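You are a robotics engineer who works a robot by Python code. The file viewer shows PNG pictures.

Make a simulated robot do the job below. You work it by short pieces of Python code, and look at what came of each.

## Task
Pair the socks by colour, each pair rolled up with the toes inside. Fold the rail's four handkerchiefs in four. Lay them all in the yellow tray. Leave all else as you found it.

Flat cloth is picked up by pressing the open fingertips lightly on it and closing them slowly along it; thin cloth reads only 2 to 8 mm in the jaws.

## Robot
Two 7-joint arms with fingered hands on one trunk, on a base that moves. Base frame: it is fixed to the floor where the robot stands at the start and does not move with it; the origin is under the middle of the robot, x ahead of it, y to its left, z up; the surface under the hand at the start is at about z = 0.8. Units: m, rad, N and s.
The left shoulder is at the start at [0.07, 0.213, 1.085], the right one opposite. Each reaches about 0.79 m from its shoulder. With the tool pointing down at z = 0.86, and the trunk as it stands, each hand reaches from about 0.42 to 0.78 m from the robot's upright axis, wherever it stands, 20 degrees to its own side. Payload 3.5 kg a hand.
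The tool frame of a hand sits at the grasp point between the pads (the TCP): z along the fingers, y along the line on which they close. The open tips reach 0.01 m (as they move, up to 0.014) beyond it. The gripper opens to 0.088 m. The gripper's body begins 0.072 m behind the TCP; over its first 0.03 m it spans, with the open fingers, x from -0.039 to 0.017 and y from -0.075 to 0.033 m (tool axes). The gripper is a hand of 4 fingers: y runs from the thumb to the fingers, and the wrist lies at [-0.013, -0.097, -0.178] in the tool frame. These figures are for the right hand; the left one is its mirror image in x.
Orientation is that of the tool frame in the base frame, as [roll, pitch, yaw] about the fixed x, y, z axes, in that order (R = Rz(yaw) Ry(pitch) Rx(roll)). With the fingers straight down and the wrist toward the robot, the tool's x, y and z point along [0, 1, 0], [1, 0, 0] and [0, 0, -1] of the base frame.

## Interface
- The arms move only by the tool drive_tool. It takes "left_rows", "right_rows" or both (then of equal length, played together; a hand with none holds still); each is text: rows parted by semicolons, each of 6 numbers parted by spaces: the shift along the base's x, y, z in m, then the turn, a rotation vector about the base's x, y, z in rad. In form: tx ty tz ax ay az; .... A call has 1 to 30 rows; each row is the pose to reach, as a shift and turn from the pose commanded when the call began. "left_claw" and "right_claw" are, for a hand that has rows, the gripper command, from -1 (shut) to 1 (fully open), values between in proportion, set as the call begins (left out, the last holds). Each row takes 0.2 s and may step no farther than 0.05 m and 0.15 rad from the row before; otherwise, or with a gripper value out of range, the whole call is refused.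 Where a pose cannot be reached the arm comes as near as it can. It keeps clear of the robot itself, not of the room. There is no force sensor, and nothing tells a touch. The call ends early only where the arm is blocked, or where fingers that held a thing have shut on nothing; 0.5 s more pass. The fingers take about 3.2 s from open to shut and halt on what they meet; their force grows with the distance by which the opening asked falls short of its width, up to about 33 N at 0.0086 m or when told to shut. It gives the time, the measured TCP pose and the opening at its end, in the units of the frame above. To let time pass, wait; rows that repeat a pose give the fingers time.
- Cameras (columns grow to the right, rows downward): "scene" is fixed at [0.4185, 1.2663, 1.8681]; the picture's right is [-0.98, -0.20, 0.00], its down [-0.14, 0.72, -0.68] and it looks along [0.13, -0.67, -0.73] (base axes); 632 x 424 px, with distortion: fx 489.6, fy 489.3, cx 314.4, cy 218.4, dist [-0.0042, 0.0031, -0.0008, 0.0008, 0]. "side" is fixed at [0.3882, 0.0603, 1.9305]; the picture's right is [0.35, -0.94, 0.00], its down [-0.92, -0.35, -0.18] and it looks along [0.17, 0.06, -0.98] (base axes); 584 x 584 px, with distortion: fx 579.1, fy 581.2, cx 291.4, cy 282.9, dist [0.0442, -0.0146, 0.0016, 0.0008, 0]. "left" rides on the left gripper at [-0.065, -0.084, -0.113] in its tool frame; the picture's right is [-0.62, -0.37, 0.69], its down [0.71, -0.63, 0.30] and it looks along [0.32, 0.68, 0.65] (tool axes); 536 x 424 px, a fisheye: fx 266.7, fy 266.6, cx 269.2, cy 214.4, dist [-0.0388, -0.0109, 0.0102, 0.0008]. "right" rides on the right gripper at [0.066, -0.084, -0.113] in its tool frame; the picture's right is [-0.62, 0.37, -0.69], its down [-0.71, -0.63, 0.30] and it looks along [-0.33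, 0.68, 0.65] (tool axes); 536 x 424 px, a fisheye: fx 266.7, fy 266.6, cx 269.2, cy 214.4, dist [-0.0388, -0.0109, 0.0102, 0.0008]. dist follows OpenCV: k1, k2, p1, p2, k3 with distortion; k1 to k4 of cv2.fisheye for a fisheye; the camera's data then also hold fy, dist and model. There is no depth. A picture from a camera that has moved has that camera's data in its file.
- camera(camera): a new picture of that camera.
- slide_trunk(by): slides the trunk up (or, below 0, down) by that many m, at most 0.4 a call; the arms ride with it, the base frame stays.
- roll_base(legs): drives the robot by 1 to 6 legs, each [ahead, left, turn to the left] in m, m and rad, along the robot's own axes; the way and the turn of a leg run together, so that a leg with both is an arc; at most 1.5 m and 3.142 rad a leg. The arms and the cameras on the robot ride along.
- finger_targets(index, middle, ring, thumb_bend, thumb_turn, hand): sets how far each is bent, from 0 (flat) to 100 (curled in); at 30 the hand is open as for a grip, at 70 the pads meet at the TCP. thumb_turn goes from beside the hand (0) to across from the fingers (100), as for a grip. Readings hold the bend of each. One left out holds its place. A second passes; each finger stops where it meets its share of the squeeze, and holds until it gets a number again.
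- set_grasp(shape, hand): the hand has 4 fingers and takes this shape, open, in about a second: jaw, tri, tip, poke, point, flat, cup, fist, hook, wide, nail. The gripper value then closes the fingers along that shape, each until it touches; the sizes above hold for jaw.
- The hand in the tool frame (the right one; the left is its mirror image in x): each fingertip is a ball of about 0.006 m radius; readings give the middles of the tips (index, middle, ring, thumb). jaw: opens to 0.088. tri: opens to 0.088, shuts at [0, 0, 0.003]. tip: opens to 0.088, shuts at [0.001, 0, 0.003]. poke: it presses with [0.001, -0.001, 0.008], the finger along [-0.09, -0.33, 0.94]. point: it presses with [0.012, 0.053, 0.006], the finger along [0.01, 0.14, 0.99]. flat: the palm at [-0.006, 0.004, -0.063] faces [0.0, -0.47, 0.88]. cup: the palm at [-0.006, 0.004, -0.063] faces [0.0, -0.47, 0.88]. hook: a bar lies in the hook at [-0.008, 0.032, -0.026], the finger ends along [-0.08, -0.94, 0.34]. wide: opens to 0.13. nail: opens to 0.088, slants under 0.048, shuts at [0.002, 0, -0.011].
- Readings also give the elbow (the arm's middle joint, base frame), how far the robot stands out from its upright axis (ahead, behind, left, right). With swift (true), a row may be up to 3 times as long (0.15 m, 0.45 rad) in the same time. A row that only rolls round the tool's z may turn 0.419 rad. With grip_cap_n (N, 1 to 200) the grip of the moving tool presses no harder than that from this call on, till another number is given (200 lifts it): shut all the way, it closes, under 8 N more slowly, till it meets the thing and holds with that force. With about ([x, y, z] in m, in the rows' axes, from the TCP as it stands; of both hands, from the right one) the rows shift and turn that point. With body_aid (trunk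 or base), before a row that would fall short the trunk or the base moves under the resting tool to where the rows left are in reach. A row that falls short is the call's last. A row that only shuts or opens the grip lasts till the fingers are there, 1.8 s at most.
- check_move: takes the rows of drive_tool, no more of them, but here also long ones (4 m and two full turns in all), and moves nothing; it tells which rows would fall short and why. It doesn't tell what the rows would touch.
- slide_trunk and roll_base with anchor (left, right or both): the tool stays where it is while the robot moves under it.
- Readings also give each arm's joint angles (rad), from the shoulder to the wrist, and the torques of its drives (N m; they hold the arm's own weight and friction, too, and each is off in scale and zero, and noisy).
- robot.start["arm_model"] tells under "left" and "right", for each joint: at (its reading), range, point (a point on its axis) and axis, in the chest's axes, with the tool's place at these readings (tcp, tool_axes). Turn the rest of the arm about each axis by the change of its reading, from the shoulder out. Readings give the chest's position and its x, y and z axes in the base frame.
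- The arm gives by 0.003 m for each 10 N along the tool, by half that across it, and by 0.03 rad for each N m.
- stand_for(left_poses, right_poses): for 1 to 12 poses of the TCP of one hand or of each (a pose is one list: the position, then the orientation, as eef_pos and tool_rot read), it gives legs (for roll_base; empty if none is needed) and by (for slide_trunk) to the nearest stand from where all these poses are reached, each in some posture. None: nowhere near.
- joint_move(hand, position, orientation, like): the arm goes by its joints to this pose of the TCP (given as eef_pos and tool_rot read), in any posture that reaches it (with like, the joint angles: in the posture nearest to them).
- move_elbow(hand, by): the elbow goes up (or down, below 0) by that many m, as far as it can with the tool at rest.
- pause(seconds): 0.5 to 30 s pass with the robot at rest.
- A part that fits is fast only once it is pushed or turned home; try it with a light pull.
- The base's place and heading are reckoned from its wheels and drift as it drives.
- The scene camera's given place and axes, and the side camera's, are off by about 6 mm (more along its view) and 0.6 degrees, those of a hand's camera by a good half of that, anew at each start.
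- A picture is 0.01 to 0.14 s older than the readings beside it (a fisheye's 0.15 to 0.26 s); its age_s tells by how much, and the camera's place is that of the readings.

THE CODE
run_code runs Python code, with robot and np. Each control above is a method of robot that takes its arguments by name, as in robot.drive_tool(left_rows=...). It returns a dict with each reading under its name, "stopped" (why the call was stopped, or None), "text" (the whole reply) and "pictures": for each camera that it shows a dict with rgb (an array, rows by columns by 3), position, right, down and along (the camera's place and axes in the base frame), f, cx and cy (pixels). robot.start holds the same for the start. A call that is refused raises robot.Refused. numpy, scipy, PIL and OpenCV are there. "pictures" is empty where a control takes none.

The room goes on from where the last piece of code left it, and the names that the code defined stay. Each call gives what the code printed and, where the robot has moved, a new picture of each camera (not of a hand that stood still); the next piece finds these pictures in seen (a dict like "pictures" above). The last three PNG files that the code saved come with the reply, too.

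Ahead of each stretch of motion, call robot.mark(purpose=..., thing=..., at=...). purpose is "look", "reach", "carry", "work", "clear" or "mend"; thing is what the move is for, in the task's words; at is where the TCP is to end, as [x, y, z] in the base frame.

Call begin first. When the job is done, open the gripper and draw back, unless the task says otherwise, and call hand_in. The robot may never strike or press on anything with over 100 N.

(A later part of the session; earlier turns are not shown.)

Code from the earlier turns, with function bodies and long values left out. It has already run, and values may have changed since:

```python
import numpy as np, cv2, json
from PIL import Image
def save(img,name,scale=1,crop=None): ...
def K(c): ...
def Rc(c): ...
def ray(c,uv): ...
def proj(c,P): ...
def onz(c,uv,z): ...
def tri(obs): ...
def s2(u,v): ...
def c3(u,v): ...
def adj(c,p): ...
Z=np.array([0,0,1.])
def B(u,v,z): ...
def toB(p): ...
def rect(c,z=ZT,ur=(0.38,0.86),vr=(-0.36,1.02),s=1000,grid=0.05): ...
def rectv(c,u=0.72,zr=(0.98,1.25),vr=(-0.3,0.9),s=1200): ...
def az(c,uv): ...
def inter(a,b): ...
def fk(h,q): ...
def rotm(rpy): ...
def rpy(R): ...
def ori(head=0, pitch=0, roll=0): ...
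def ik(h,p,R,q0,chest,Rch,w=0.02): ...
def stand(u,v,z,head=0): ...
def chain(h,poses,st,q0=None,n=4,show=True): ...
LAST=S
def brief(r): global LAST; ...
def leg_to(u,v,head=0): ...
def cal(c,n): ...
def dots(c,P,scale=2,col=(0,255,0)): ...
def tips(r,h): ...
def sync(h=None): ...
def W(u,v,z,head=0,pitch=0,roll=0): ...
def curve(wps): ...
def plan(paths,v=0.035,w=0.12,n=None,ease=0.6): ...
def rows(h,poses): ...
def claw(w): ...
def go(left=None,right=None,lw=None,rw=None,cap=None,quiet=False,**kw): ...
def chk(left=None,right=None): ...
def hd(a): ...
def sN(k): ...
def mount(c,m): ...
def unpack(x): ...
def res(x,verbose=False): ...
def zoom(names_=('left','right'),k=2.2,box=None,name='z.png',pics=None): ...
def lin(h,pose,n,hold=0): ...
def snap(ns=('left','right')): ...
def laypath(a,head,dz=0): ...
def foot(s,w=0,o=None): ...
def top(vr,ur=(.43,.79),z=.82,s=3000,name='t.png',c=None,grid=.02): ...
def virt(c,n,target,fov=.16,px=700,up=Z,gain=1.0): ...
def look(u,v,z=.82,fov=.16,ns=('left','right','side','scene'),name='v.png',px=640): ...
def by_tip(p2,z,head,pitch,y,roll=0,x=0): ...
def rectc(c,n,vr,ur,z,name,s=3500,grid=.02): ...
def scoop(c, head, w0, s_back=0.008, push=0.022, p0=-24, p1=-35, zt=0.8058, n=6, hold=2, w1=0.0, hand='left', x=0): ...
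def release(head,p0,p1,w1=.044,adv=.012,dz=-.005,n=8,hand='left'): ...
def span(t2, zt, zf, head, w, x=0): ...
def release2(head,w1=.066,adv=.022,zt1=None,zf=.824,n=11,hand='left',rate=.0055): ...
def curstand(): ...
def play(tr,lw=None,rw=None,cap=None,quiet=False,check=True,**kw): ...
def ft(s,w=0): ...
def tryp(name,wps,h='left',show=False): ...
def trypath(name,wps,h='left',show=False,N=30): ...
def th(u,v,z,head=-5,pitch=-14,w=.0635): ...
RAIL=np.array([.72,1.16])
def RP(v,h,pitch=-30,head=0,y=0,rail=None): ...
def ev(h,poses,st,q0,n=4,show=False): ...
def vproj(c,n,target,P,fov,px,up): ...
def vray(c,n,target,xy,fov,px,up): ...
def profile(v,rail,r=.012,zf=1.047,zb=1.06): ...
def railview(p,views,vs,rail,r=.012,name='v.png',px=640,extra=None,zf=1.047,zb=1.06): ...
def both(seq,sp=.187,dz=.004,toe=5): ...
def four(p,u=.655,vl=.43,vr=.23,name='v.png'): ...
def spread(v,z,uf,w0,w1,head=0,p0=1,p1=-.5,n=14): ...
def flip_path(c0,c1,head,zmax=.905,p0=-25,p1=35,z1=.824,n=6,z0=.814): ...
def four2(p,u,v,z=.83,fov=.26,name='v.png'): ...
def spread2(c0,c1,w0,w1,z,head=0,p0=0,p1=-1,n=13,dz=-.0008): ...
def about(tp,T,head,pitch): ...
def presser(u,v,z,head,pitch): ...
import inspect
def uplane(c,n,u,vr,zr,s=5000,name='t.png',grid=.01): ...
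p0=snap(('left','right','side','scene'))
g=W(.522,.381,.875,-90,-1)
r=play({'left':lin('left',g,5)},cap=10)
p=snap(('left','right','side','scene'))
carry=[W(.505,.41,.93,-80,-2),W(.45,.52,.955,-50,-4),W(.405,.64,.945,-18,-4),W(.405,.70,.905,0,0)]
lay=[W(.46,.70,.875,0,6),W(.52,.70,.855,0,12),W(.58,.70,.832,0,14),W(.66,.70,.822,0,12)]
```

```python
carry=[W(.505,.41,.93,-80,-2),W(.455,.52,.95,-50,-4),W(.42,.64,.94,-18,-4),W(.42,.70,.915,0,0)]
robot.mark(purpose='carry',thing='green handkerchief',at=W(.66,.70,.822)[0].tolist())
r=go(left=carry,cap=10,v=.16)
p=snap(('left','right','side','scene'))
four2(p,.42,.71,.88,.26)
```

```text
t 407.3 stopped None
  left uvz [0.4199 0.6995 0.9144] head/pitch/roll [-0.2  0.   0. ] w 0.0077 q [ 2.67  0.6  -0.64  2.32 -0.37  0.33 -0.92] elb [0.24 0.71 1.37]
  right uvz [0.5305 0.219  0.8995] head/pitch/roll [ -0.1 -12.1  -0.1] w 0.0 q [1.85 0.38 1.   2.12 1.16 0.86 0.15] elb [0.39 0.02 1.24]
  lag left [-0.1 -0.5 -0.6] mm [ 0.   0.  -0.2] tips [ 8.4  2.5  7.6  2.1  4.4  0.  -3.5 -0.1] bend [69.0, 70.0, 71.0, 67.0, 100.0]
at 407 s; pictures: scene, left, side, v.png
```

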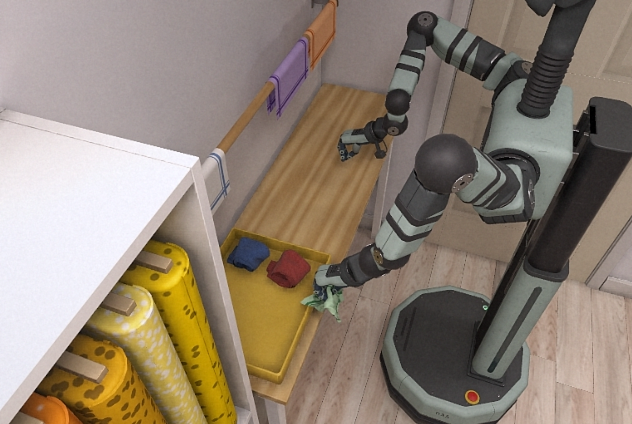

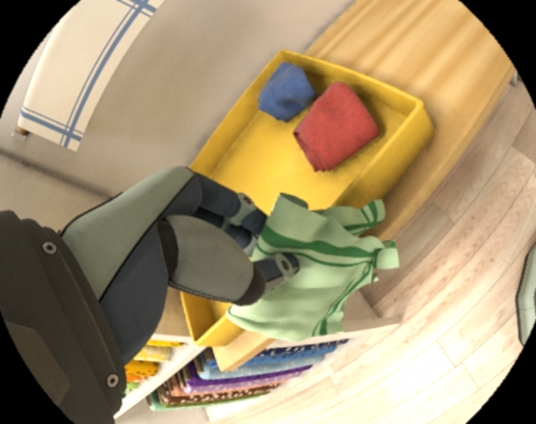

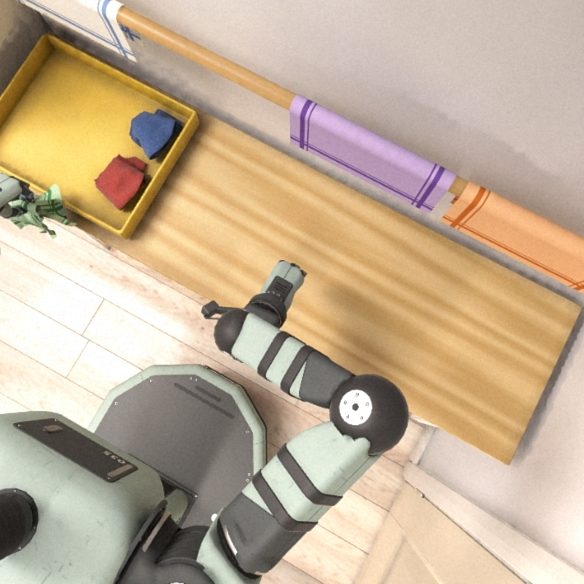

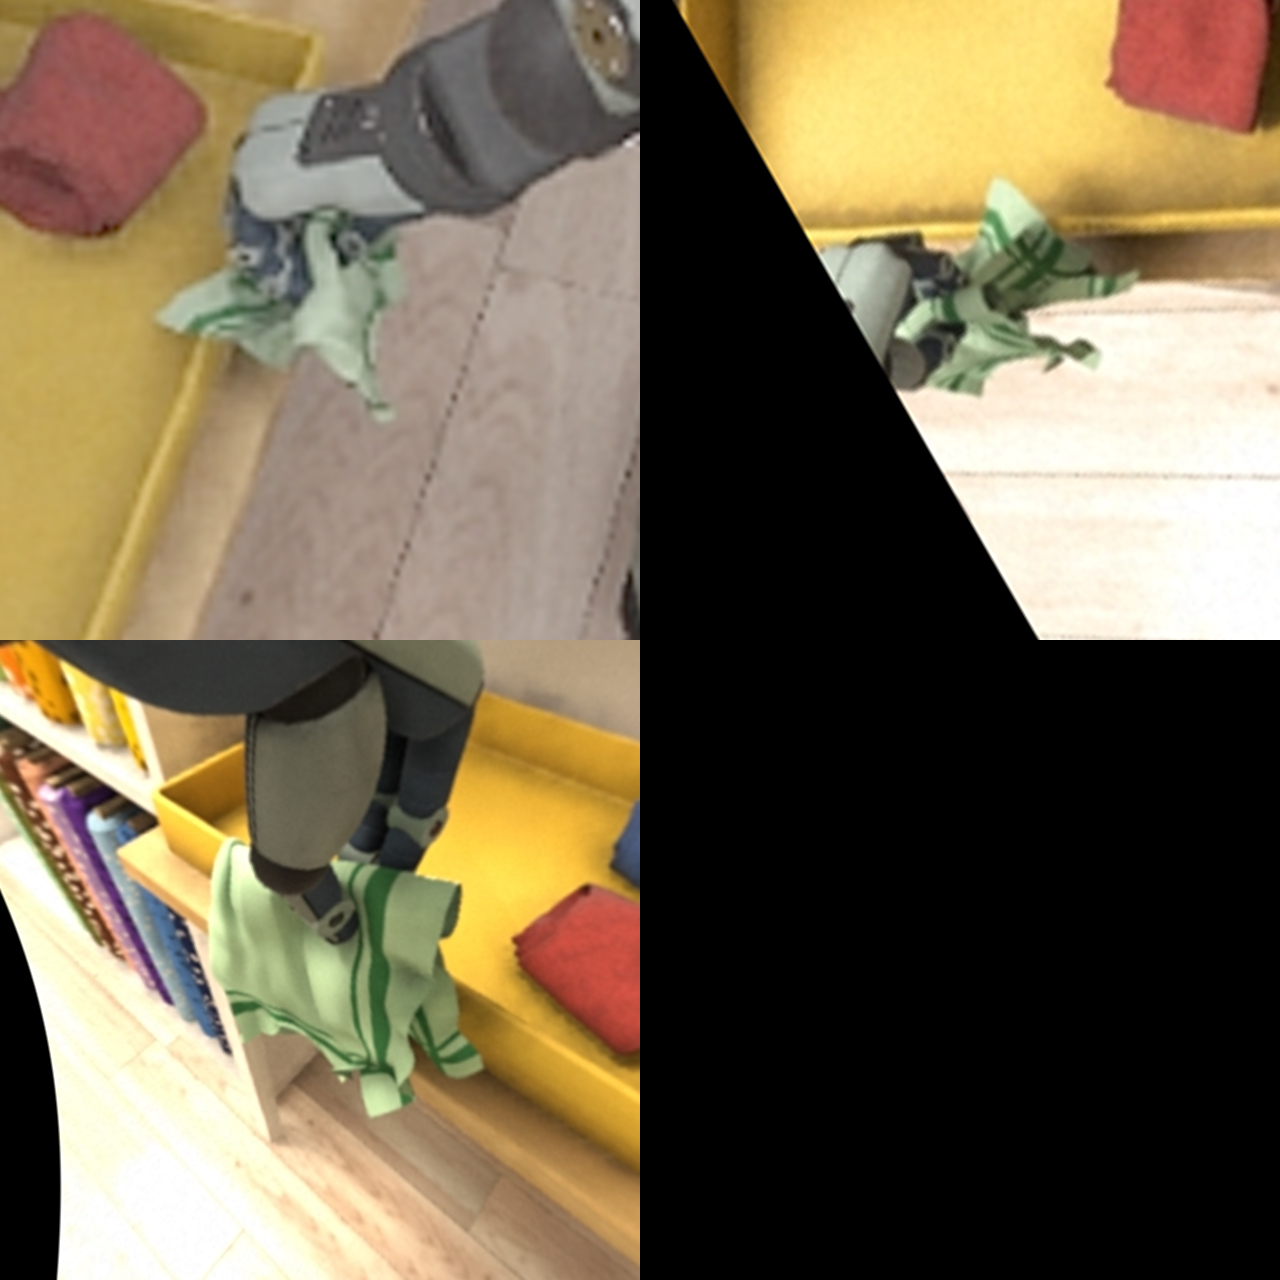

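```python
sw=[W(.392,.70,.912,0,10),W(.395,.70,.888,0,18),W(.45,.70,.877,0,18),W(.515,.70,.866,0,18)]
trypath('sw',sw,'left')
r=go(left=sw,cap=10,v=.10)
p=snap(('left','right','side','scene'))
four2(p,.48,.71,.86,.26)
```

```text
sw : every row is in reach
t 410.3 stopped None
  left uvz [0.5141 0.7005 0.8665] head/pitch/roll [ 0.1 18.  -0.2] w 0.0077 q [ 2.25  0.4  -0.29  1.76 -0.14 -0.13 -0.45] elb [0.34 0.66 1.32]
  right uvz [0.5305 0.2189 0.8996] head/pitch/roll [ -0.1 -12.1  -0.1] w 0.0 q [1.85 0.38 1.   2.13 1.16 0.86 0.15] elb [0.39 0.02 1.24]
  lag left [-0.9  0.5  0.5] mm [-0.2  0.   0.1] tips [ 8.4  2.5  7.6  2.1  4.4  0.  -3.5 -0.1] bend [69.0, 70.0, 71.0, 67.0, 100.0]
at 411 s; pictures: scene, left, side, v.png
```

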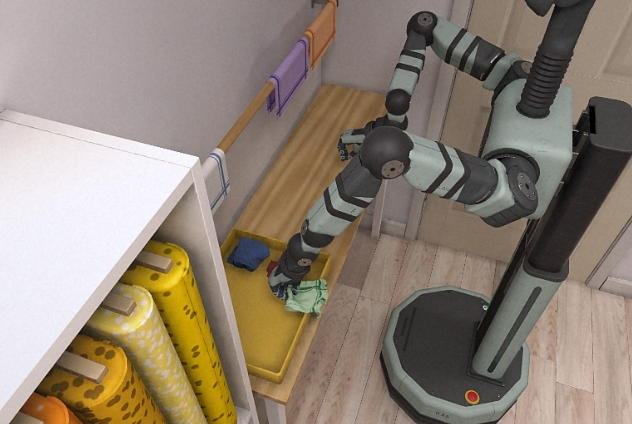

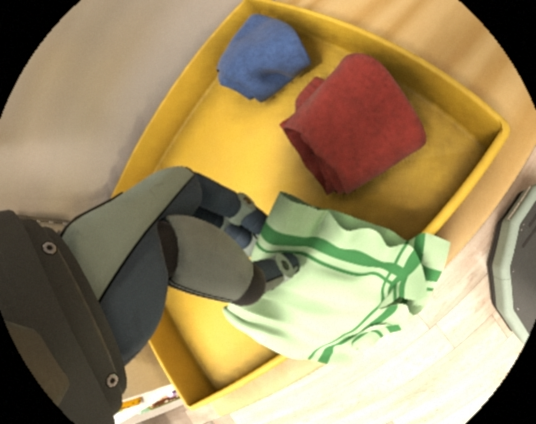

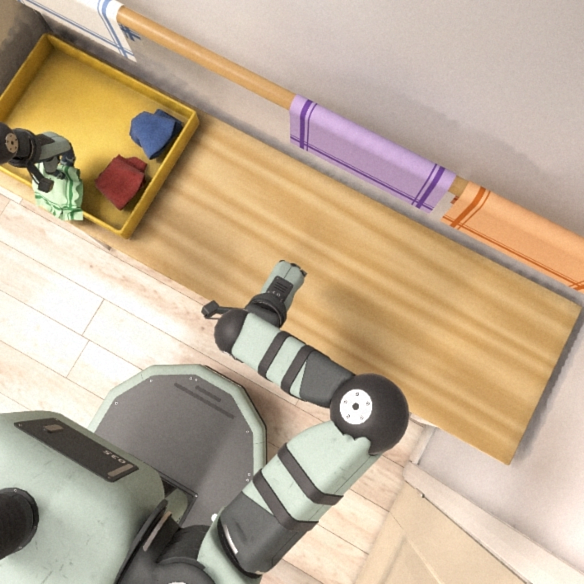

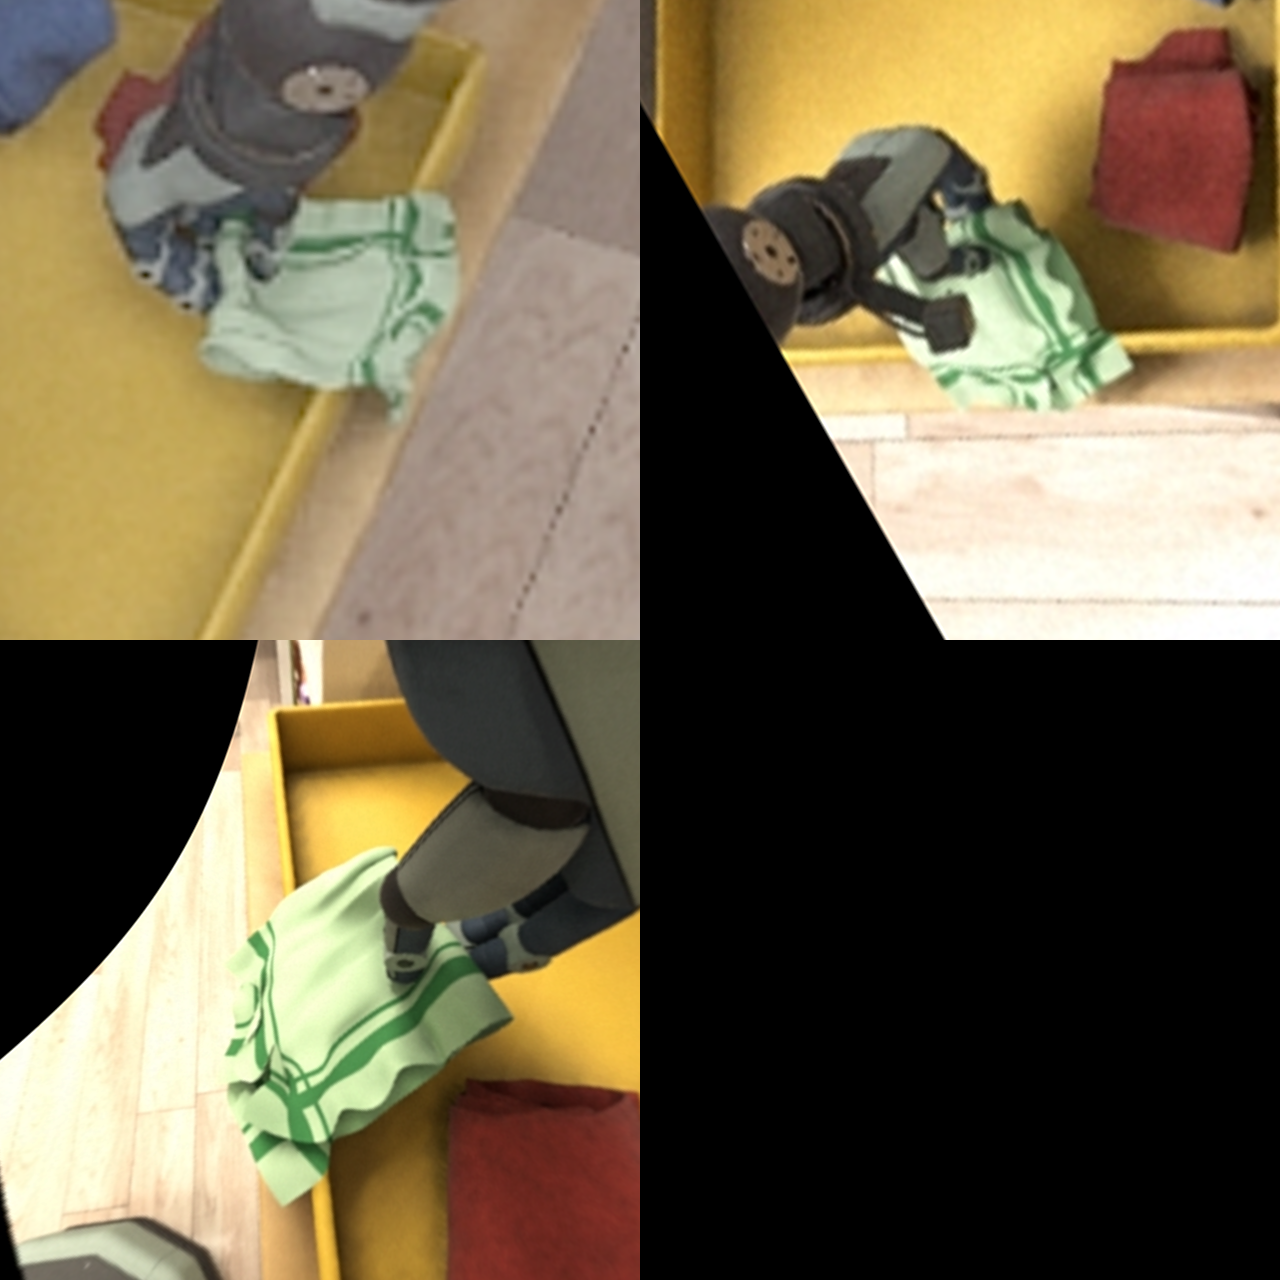

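```python
lay=[W(.565,.705,.848,-8,18),W(.61,.71,.828,-15,18),W(.665,.71,.822,-15,16)]
r=go(left=lay,cap=10,v=.10)
p=snap(('left','right','side','scene'))
four2(p,.63,.71,.82,.26)
print(np.round(toB(tips(r,'left')),4))
```

```text
t 415.7 stopped None
  left uvz [0.665  0.7109 0.8219] head/pitch/roll [-15.   16.3  -0.2] w 0.0077 q [ 1.65  0.41 -0.02  0.69 -0.27 -0.65 -0.48] elb [0.38 0.65 1.17]
  right uvz [0.5307 0.2188 0.8995] head/pitch/roll [ -0.1 -12.1   0. ] w 0.0 q [1.85 0.38 1.   2.13 1.17 0.86 0.16] elb [0.39 0.02 1.24]
  lag left [-0.   0.9 -0.1] mm [-0.1  0.3 -0. ] tips [ 8.4  2.5  7.6  2.1  4.4  0.  -3.5 -0.1] bend [69.0, 70.0, 71.0, 67.0, 100.0]
[[0.6708 0.7043 0.8172]
 [0.6737 0.7177 0.8177]
 [0.6752 0.7326 0.8206]
 [0.6614 0.7104 0.823 ]]
at 416 s; pictures: scene, left, side, v.png
```

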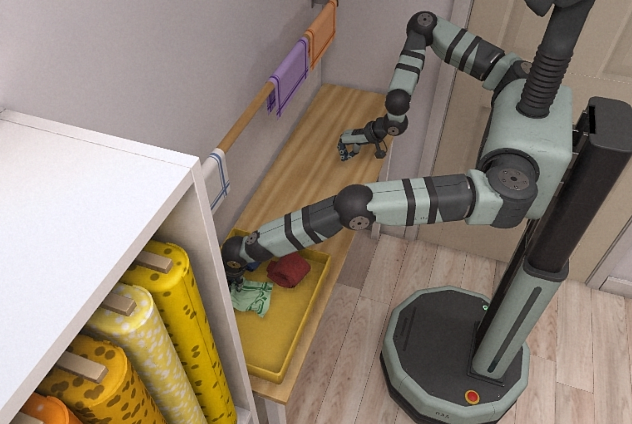

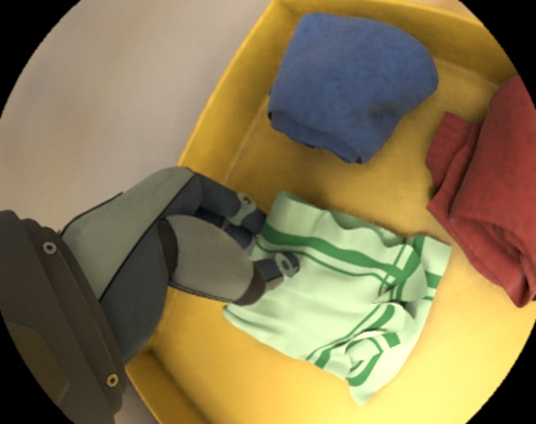

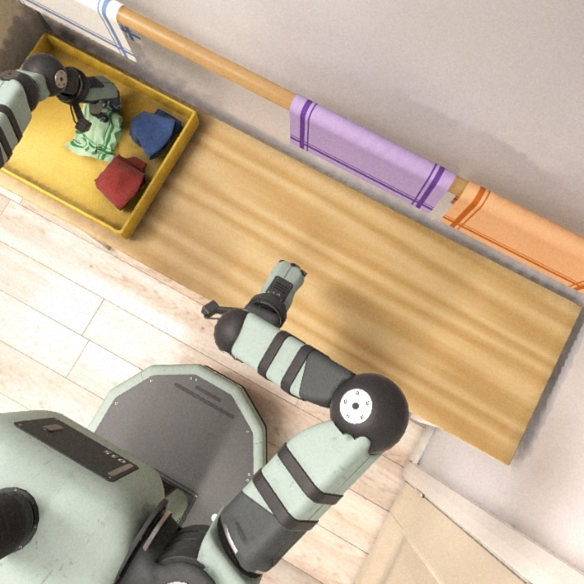

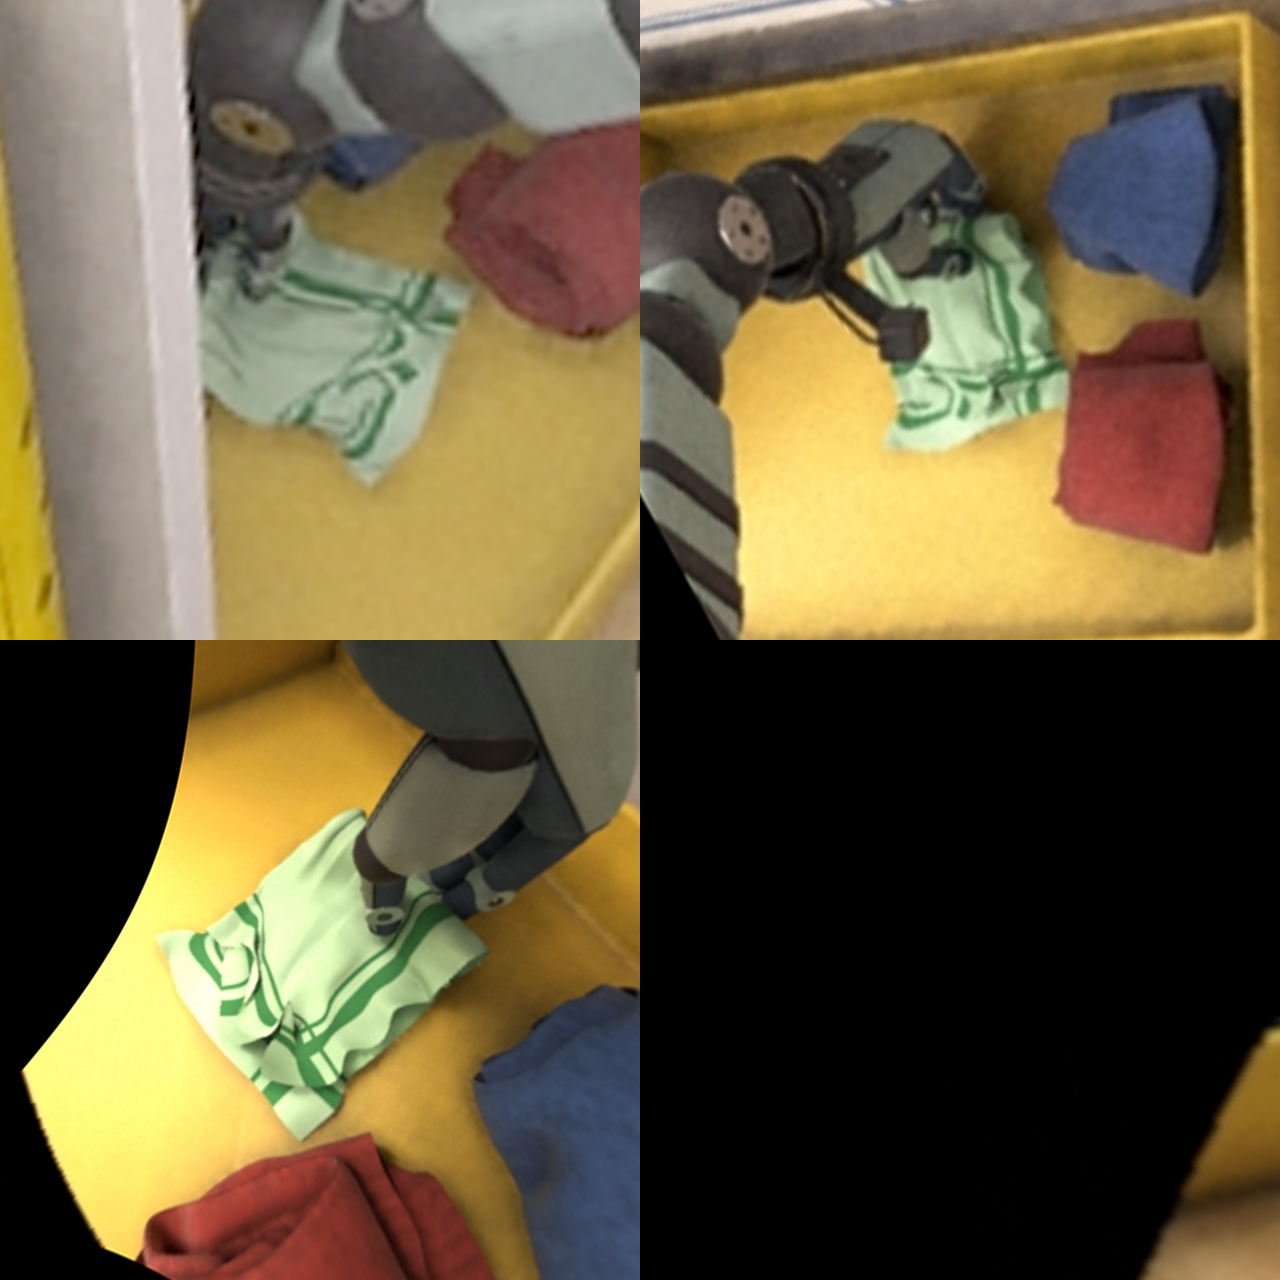

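```python
tr=release(-15,16,-12,w1=.032,adv=.018,dz=-.008,n=7)
print([np.round(toB(t[0]),3).tolist() for t in tr])
robot.mark(purpose='work',thing='green handkerchief',at=tr[-1][0].tolist())
r=play({'left':tr},lw=.032,cap=10)
p=snap(('left','right','side','scene'))
four2(p,.65,.71,.82,.24)
print(np.round(toB(tips(r,'left')),4))
```

```text
[[0.669, 0.709, 0.82], [0.674, 0.708, 0.818], [0.679, 0.706, 0.816], [0.684, 0.705, 0.816], [0.689, 0.704, 0.818], [0.693, 0.702, 0.819], [0.695, 0.702, 0.821]]
t 418.1 stopped None
  left uvz [0.6948 0.7024 0.8228] head/pitch/roll [-15.  -12.1  -0.1] w 0.0315 q [ 1.68  0.55  0.04  0.96 -0.5  -0.06 -0.64] elb [0.36 0.69 1.17]
  right uvz [0.5302 0.2189 0.8997] head/pitch/roll [ -0.1 -12.1  -0.1] w 0.0 q [1.85 0.38 1.   2.13 1.16 0.86 0.15] elb [0.39 0.02 1.24]
  lag left [-0.5  0.5  2. ] mm [-0.1 -0.1 -0. ] tips [ 21.6   2.7  21.6   2.5  23.2   0.9 -21.7   3. ] bend [56.0, 56.0, 55.0, 57.0, 100.0]
[[0.7145 0.6923 0.8247]
 [0.7181 0.7057 0.8249]
 [0.7231 0.7198 0.8267]
 [0.6748 0.7075 0.8153]]
at 418 s; pictures: scene, left, side, v.png
```

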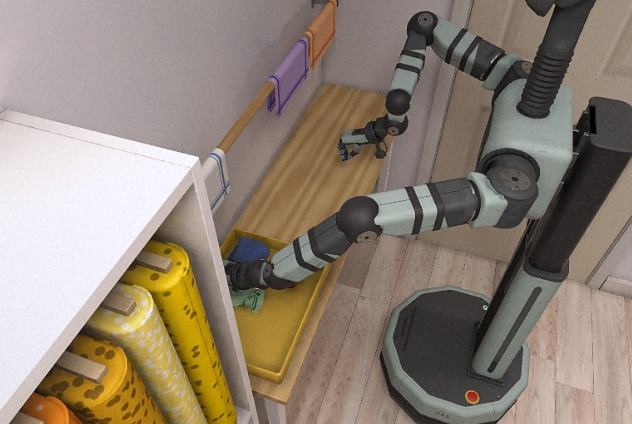

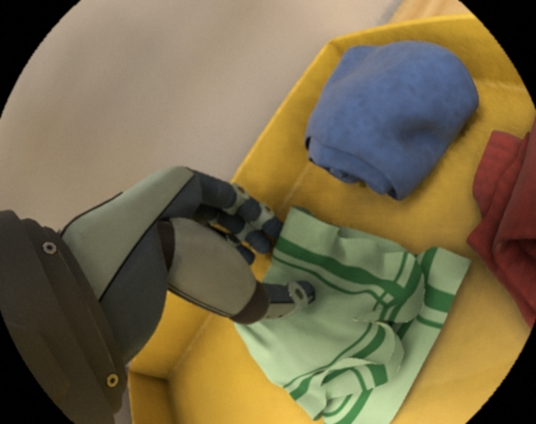

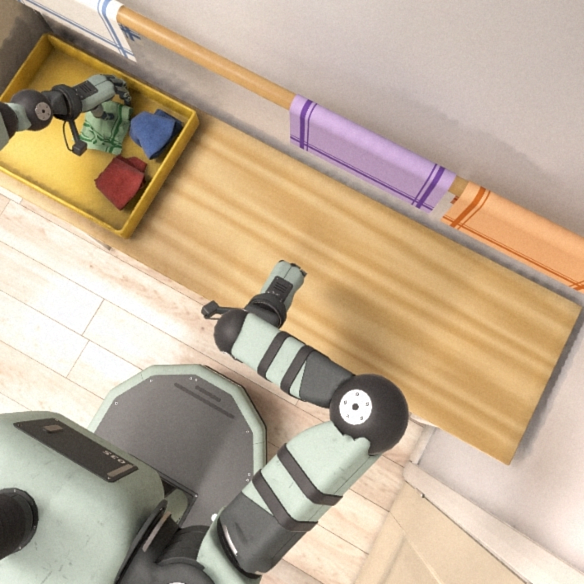

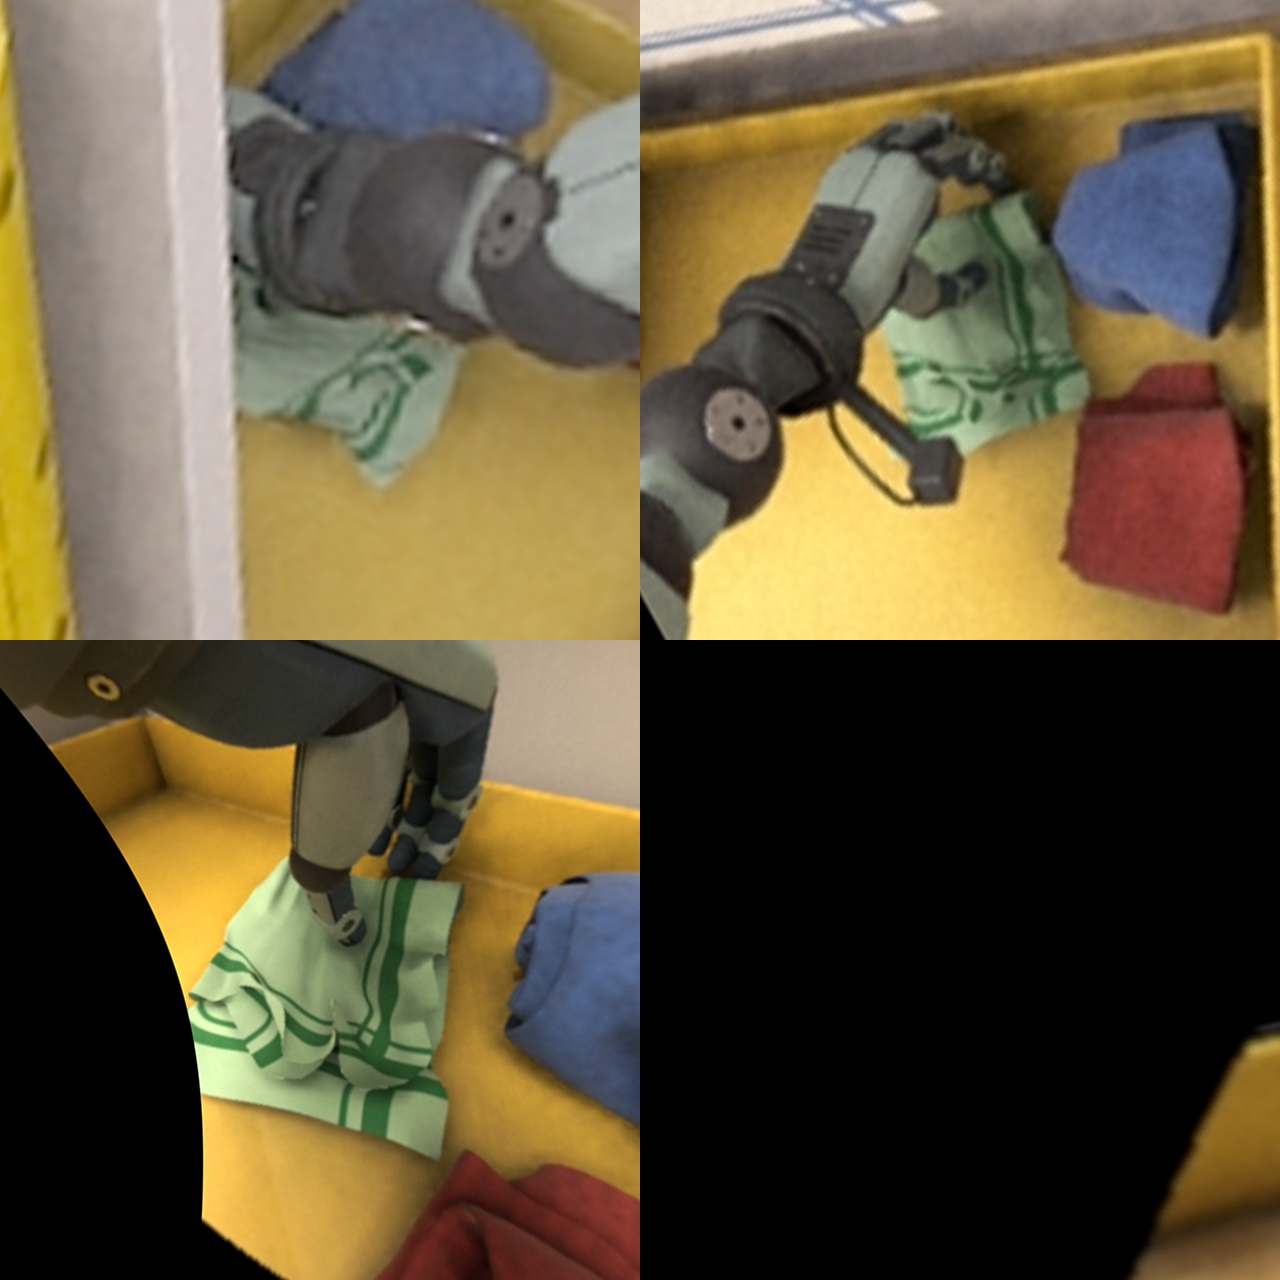

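```python
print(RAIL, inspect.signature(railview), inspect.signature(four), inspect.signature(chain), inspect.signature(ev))
vc=.181
Lw=[W(.685,.703,.87,-15,-14),W(.60,.62,.99,-12,-20),W(.57,.42,1.17,-8,-28),RP(vc+.096,.10,head=-5),RP(vc+.096,.04,head=-5)]
Rw=[W(.53,.20,.94,0,-14),W(.54,.15,1.04,2,-20),W(.56,.10,1.17,4,-28),RP(vc-.096,.10,head=5),RP(vc-.096,.04,head=5)]
trypath('L',Lw,'left',show=True);trypath('R',Rw,'right',show=True)
seq=[(.665,vc,1.245,-30),(.61,vc+.01,1.235,-28),(.50,.25,1.05,-15),(.41,.31,.92,0),(.41,.32,.87,10),(.47,.32,.845,15),(.585,.32,.822,15)]
b=both(seq)
st=curstand()
for h,pre in (('left',Lw),('right',Rw)):
    print(ev(h,pre+b[h],st,LAST[h+'_joint angles'],show=True)[0])
```

```text
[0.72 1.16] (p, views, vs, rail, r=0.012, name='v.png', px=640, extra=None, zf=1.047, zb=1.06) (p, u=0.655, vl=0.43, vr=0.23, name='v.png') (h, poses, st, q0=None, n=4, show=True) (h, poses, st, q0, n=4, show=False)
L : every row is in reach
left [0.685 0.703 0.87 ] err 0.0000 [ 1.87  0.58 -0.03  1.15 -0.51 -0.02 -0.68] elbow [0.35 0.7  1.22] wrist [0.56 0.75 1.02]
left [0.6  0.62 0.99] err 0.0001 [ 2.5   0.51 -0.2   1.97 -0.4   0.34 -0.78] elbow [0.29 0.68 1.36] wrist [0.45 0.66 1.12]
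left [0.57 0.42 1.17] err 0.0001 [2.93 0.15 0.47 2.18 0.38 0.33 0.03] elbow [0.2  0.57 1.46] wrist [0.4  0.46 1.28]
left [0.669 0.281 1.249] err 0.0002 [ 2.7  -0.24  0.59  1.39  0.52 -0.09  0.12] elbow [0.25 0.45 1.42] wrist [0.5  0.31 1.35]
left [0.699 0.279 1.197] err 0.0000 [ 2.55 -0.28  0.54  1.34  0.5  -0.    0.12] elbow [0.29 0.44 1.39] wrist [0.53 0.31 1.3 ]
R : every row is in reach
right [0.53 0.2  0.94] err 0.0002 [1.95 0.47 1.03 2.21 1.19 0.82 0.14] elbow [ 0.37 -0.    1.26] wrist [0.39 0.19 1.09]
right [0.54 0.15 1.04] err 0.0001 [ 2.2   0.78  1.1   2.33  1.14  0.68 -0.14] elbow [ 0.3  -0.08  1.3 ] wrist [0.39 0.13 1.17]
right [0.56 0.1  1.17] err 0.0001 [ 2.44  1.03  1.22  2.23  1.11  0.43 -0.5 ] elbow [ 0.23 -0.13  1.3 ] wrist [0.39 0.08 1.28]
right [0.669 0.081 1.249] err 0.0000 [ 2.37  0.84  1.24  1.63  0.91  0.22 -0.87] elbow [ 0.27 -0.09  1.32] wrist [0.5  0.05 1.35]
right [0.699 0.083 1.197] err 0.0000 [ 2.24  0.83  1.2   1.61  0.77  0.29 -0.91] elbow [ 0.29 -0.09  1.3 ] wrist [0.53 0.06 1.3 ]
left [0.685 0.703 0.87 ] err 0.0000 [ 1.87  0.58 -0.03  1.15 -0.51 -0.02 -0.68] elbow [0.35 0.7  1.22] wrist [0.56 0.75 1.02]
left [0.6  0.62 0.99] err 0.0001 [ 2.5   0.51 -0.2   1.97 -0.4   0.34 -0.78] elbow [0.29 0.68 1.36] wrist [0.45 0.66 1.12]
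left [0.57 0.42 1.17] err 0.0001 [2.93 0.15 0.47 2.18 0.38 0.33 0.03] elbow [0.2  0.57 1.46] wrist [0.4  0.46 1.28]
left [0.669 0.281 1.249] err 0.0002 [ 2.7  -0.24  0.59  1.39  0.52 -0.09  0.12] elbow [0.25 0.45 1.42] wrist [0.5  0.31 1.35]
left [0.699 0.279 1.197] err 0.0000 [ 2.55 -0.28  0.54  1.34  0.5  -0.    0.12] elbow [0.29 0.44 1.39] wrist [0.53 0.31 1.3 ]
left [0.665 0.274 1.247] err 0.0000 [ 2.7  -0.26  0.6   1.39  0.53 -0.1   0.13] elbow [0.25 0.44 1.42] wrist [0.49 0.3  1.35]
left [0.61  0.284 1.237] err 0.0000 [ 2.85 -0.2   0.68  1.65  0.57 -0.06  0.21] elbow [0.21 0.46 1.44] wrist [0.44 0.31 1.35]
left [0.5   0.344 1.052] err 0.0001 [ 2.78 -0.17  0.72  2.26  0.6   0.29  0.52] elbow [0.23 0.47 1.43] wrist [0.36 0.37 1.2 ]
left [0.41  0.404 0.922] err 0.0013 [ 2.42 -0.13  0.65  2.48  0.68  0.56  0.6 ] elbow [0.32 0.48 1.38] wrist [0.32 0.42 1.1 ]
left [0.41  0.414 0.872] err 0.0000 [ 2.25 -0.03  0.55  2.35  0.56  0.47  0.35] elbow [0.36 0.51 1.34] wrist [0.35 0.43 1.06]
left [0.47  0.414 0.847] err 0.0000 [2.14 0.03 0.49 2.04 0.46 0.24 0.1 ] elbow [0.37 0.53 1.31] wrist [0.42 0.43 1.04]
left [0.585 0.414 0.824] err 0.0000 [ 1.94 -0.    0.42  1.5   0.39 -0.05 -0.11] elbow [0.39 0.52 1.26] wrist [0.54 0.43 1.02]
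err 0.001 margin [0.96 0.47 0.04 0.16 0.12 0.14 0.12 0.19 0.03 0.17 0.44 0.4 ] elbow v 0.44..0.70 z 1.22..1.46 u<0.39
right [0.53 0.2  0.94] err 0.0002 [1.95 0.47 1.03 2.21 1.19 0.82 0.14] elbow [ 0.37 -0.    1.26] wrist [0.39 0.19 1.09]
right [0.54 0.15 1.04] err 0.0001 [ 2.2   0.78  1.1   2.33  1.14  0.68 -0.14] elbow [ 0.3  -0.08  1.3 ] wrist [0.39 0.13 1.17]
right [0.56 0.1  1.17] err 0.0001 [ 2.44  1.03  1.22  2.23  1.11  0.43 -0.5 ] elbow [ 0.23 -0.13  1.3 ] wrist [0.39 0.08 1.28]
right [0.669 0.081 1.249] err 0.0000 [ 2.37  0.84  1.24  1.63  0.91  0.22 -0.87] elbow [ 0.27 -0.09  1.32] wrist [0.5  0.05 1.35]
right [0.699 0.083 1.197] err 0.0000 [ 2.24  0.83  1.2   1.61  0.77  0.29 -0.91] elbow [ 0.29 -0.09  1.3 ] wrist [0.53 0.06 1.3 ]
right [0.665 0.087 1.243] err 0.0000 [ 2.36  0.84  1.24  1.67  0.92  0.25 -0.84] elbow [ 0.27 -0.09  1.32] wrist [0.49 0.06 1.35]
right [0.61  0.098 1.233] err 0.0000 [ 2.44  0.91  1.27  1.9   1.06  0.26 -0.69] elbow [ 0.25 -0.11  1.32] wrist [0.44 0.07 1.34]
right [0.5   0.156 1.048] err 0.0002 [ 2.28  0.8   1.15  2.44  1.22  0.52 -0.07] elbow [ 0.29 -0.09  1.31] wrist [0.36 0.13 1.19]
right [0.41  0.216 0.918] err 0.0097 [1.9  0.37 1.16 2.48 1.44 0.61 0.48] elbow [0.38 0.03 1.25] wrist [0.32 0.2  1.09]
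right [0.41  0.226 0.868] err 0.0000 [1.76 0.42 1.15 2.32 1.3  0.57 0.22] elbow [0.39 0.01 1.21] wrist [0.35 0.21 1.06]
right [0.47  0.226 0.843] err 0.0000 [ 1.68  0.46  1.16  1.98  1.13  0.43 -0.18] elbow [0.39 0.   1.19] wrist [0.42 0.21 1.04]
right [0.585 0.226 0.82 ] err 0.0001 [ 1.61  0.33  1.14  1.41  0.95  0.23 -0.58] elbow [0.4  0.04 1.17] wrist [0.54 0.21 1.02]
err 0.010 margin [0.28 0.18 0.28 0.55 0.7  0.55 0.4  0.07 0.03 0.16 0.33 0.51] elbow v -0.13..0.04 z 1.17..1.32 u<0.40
at 418 s; pictures: scene, side
```

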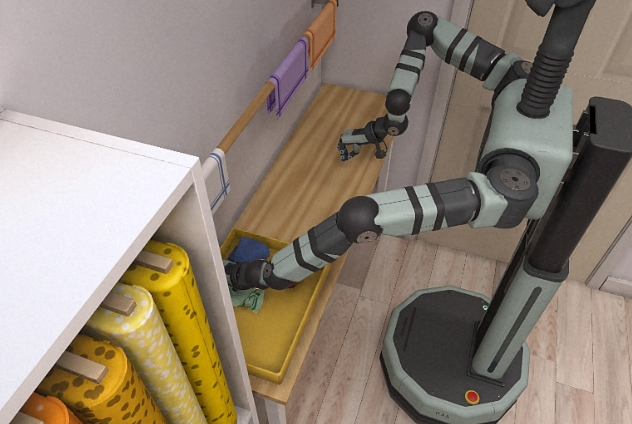

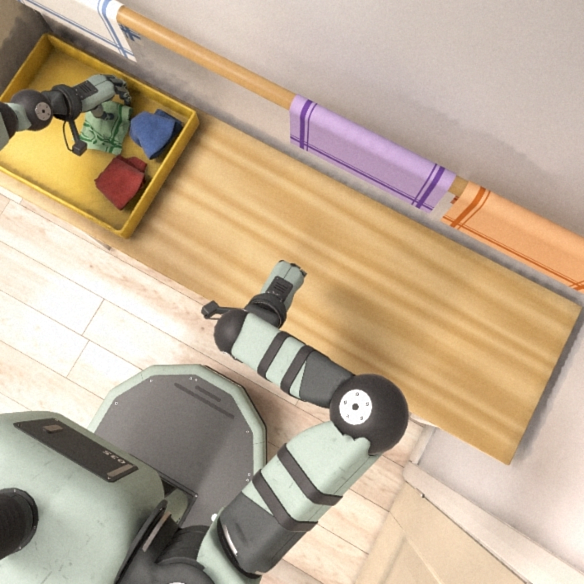

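```python
RAIL=np.array([.722,1.16])
Lw=[W(.688,.703,.86,-15,-14),W(.61,.62,.98,-12,-20),W(.585,.42,1.16,-8,-28),RP(vc+.096,.10,head=-5),RP(vc+.096,.04,head=-5)]
Rw=[W(.53,.21,.92,0,-13),W(.545,.16,1.01,2,-20),W(.58,.10,1.16,4,-28),RP(vc-.096,.10,head=5),RP(vc-.096,.04,head=5)]
robot.mark(purpose='reach',thing='purple handkerchief',at=Lw[-1][0].tolist())
r=go(left=Lw,right=Rw,lw=.042,rw=.042,cap=10)
p=snap(('left','right','side','scene'))
top((.50,.95),(.44,.79),z=.812,s=2600,name='t.png',c=p['side']);
railview(p,['left','right'],[vc+.096,vc-.096],RAIL)
```

```text
t 425.3 stopped None
  left uvz [0.7006 0.2792 1.197 ] head/pitch/roll [ -5.  -30.   -0.1] w 0.0422 q [ 2.53 -0.23  0.61  1.34  0.56  0.03  0.07] elb [0.29 0.45 1.39]
  right uvz [0.7015 0.082  1.1965] head/pitch/roll [  5.2 -30.1  -0.1] w 0.0419 q [ 2.25  0.83  1.19  1.61  0.76  0.29 -0.92] elb [ 0.29 -0.09  1.3 ]
  lag left [-0.   0.3 -0.2] mm [-0.1  0.   0. ] tips [ 27.2   2.5  27.8   3.5  27.7   1.4 -27.9   2.1] bend [51.0, 51.0, 51.0, 50.0, 100.0]
  lag right [ 0.9 -1.2 -0.7] mm [-0.1 -0.1  0.2] tips [ 27.6   2.9  27.    4.1  26.7   0.  -28.    2.4] bend [51.0, 51.0, 51.0, 51.0, 100.0]
Traceback (most recent call last):
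  File "code154", line 8, in <module>
    railview(p,['left','right'],[vc+.096,vc-.096],RAIL)
    ~~~~~~~~^^^^^^^^^^^^^^^^^^^^^^^^^^^^^^^^^^^^^^^^^^^
  File "code102", line 18, in railview
    T=B(rail[0],v,z);up=U if n=='side' else Z
  File "code4", line 7, in B
    def B(u,v,z): return u*U+v*V+z*Z
                             ~^~
numpy._core._exceptions._UFuncNoLoopError: ufunc 'multiply' did not contain a loop with signature matching types (dtype('<U1'), dtype('float64')) -> None
at 425 s; pictures: scene, right, left, side, t.png
```

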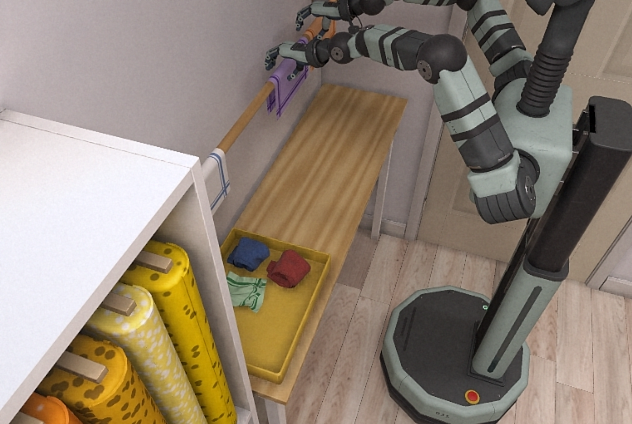

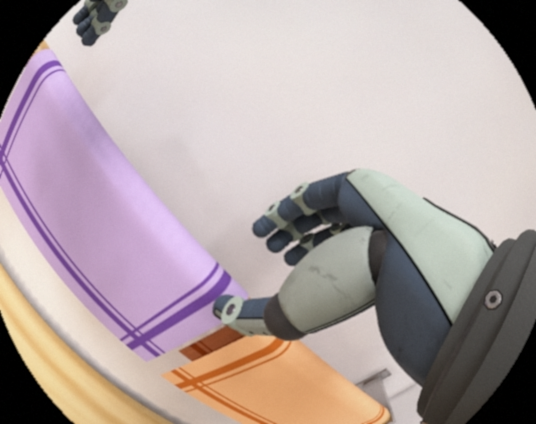

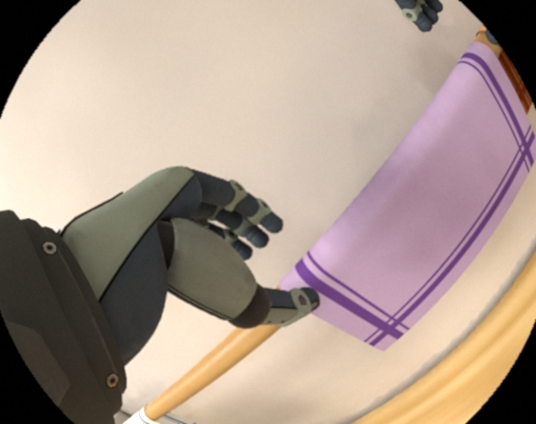

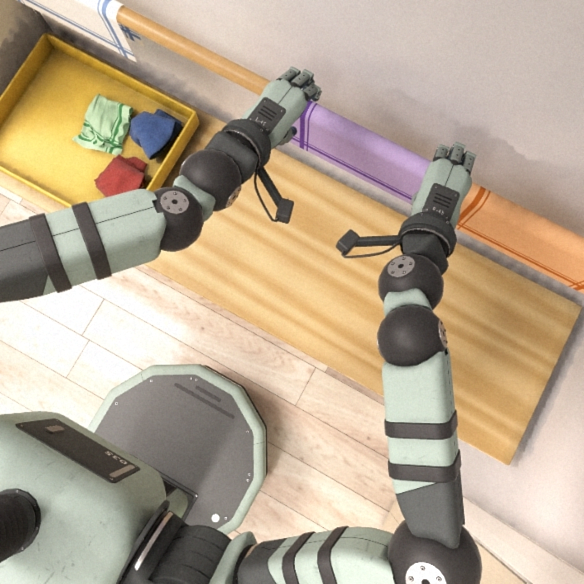

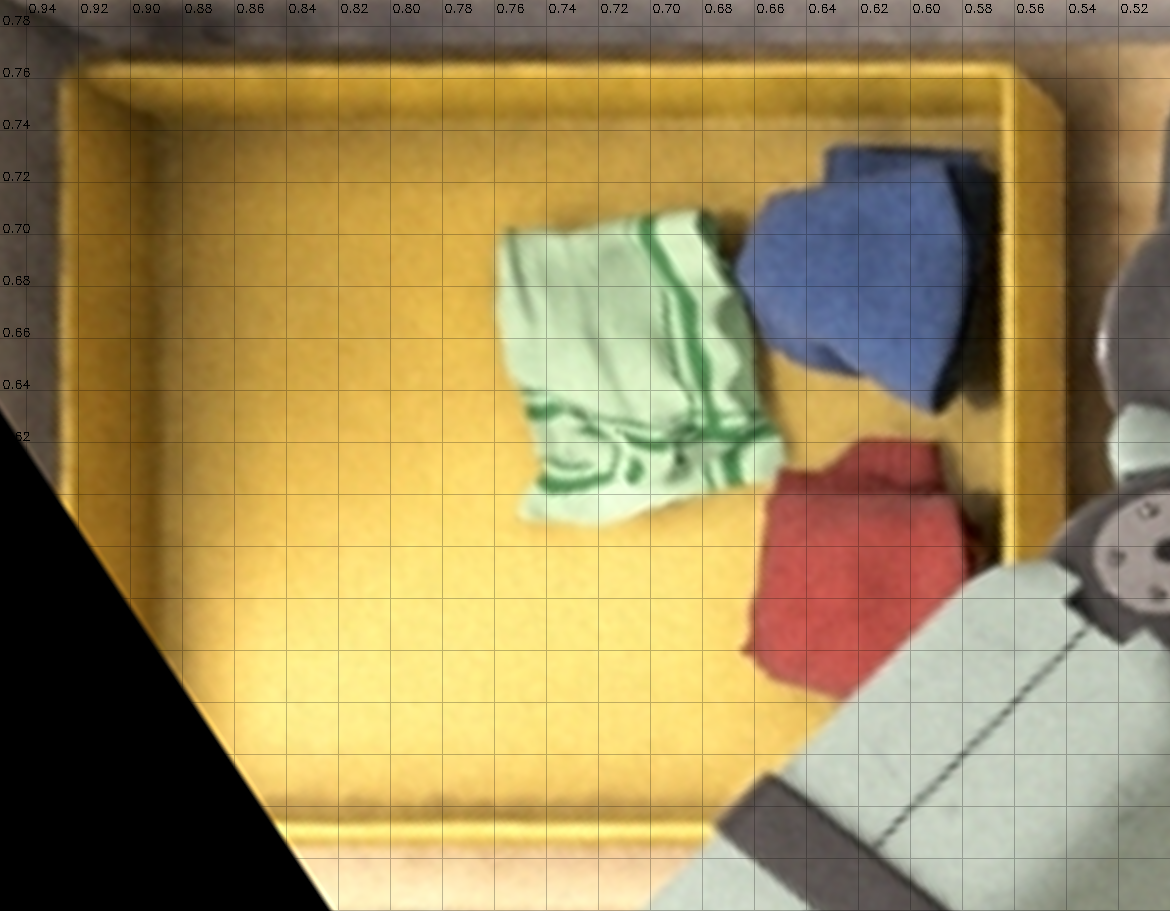

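```python
def railchk(p,vl,vr,rail,name='v.png',fov=.14,px=640):
    ims=[]
    for n,v_ in (('left',vl),('right',vr)):
        for (n2,tv,f) in ((n,v_,fov),(n,vr if n=='left' else vl,fov)):
            T=B(rail[0],tv,rail[1]+.012)
            im=virt(p[n2],n2,T,f,px,up=Z,gain=.8).copy()
            c=cal(p[n2],n2)
            a=T-c['position'];d=np.linalg.norm(a);a/=d;rr=np.cross(a,Z);rr/=np.linalg.norm(rr);dn=np.cross(a,rr)
            def pr(P):
                q=P-c['position']; q=q*d/(q@a); return (int((q@rr/f+.5)*px),int((q@dn/f+.5)*px))
            for vv in (vl+.029,vl,vr,vr-.029):
                pts=[pr(B(rail[0]+.0135*np.cos(t),vv,rail[1]+.0135*np.sin(t))) for t in np.linspace(0,2*np.pi,25)]
                if abs(vv-tv)<.05: cv2.polylines(im,[np.array(pts)],False,(255,0,0),1)
            for h in ('left','right'):
                for t in tips(LAST,h): cv2.circle(im,pr(t),3,(0,255,255),-1)
            ims.append(im)
    Image.fromarray(np.vstack([np.hstack([ims[0],ims[2]]),np.hstack([ims[1],ims[3]])])).save(name)
railchk(p,vc+.096,vc-.096,RAIL)
top((.0,.40),(.60,.82),z=1.17,s=2800,name='t.png',c=p['side']);
for h in ('left','right'): print(np.round(toB(tips(LAST,h)),4))
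```

```text
[[0.7249 0.2729 1.2084]
 [0.7271 0.2865 1.2078]
 [0.7273 0.3014 1.2096]
 [0.6775 0.281  1.1812]]
[[0.7262 0.0893 1.2078]
 [0.7276 0.0749 1.2065]
 [0.7265 0.0613 1.2099]
 [0.6785 0.0797 1.1804]]
at 425 s; pictures: v.png, t.png
```

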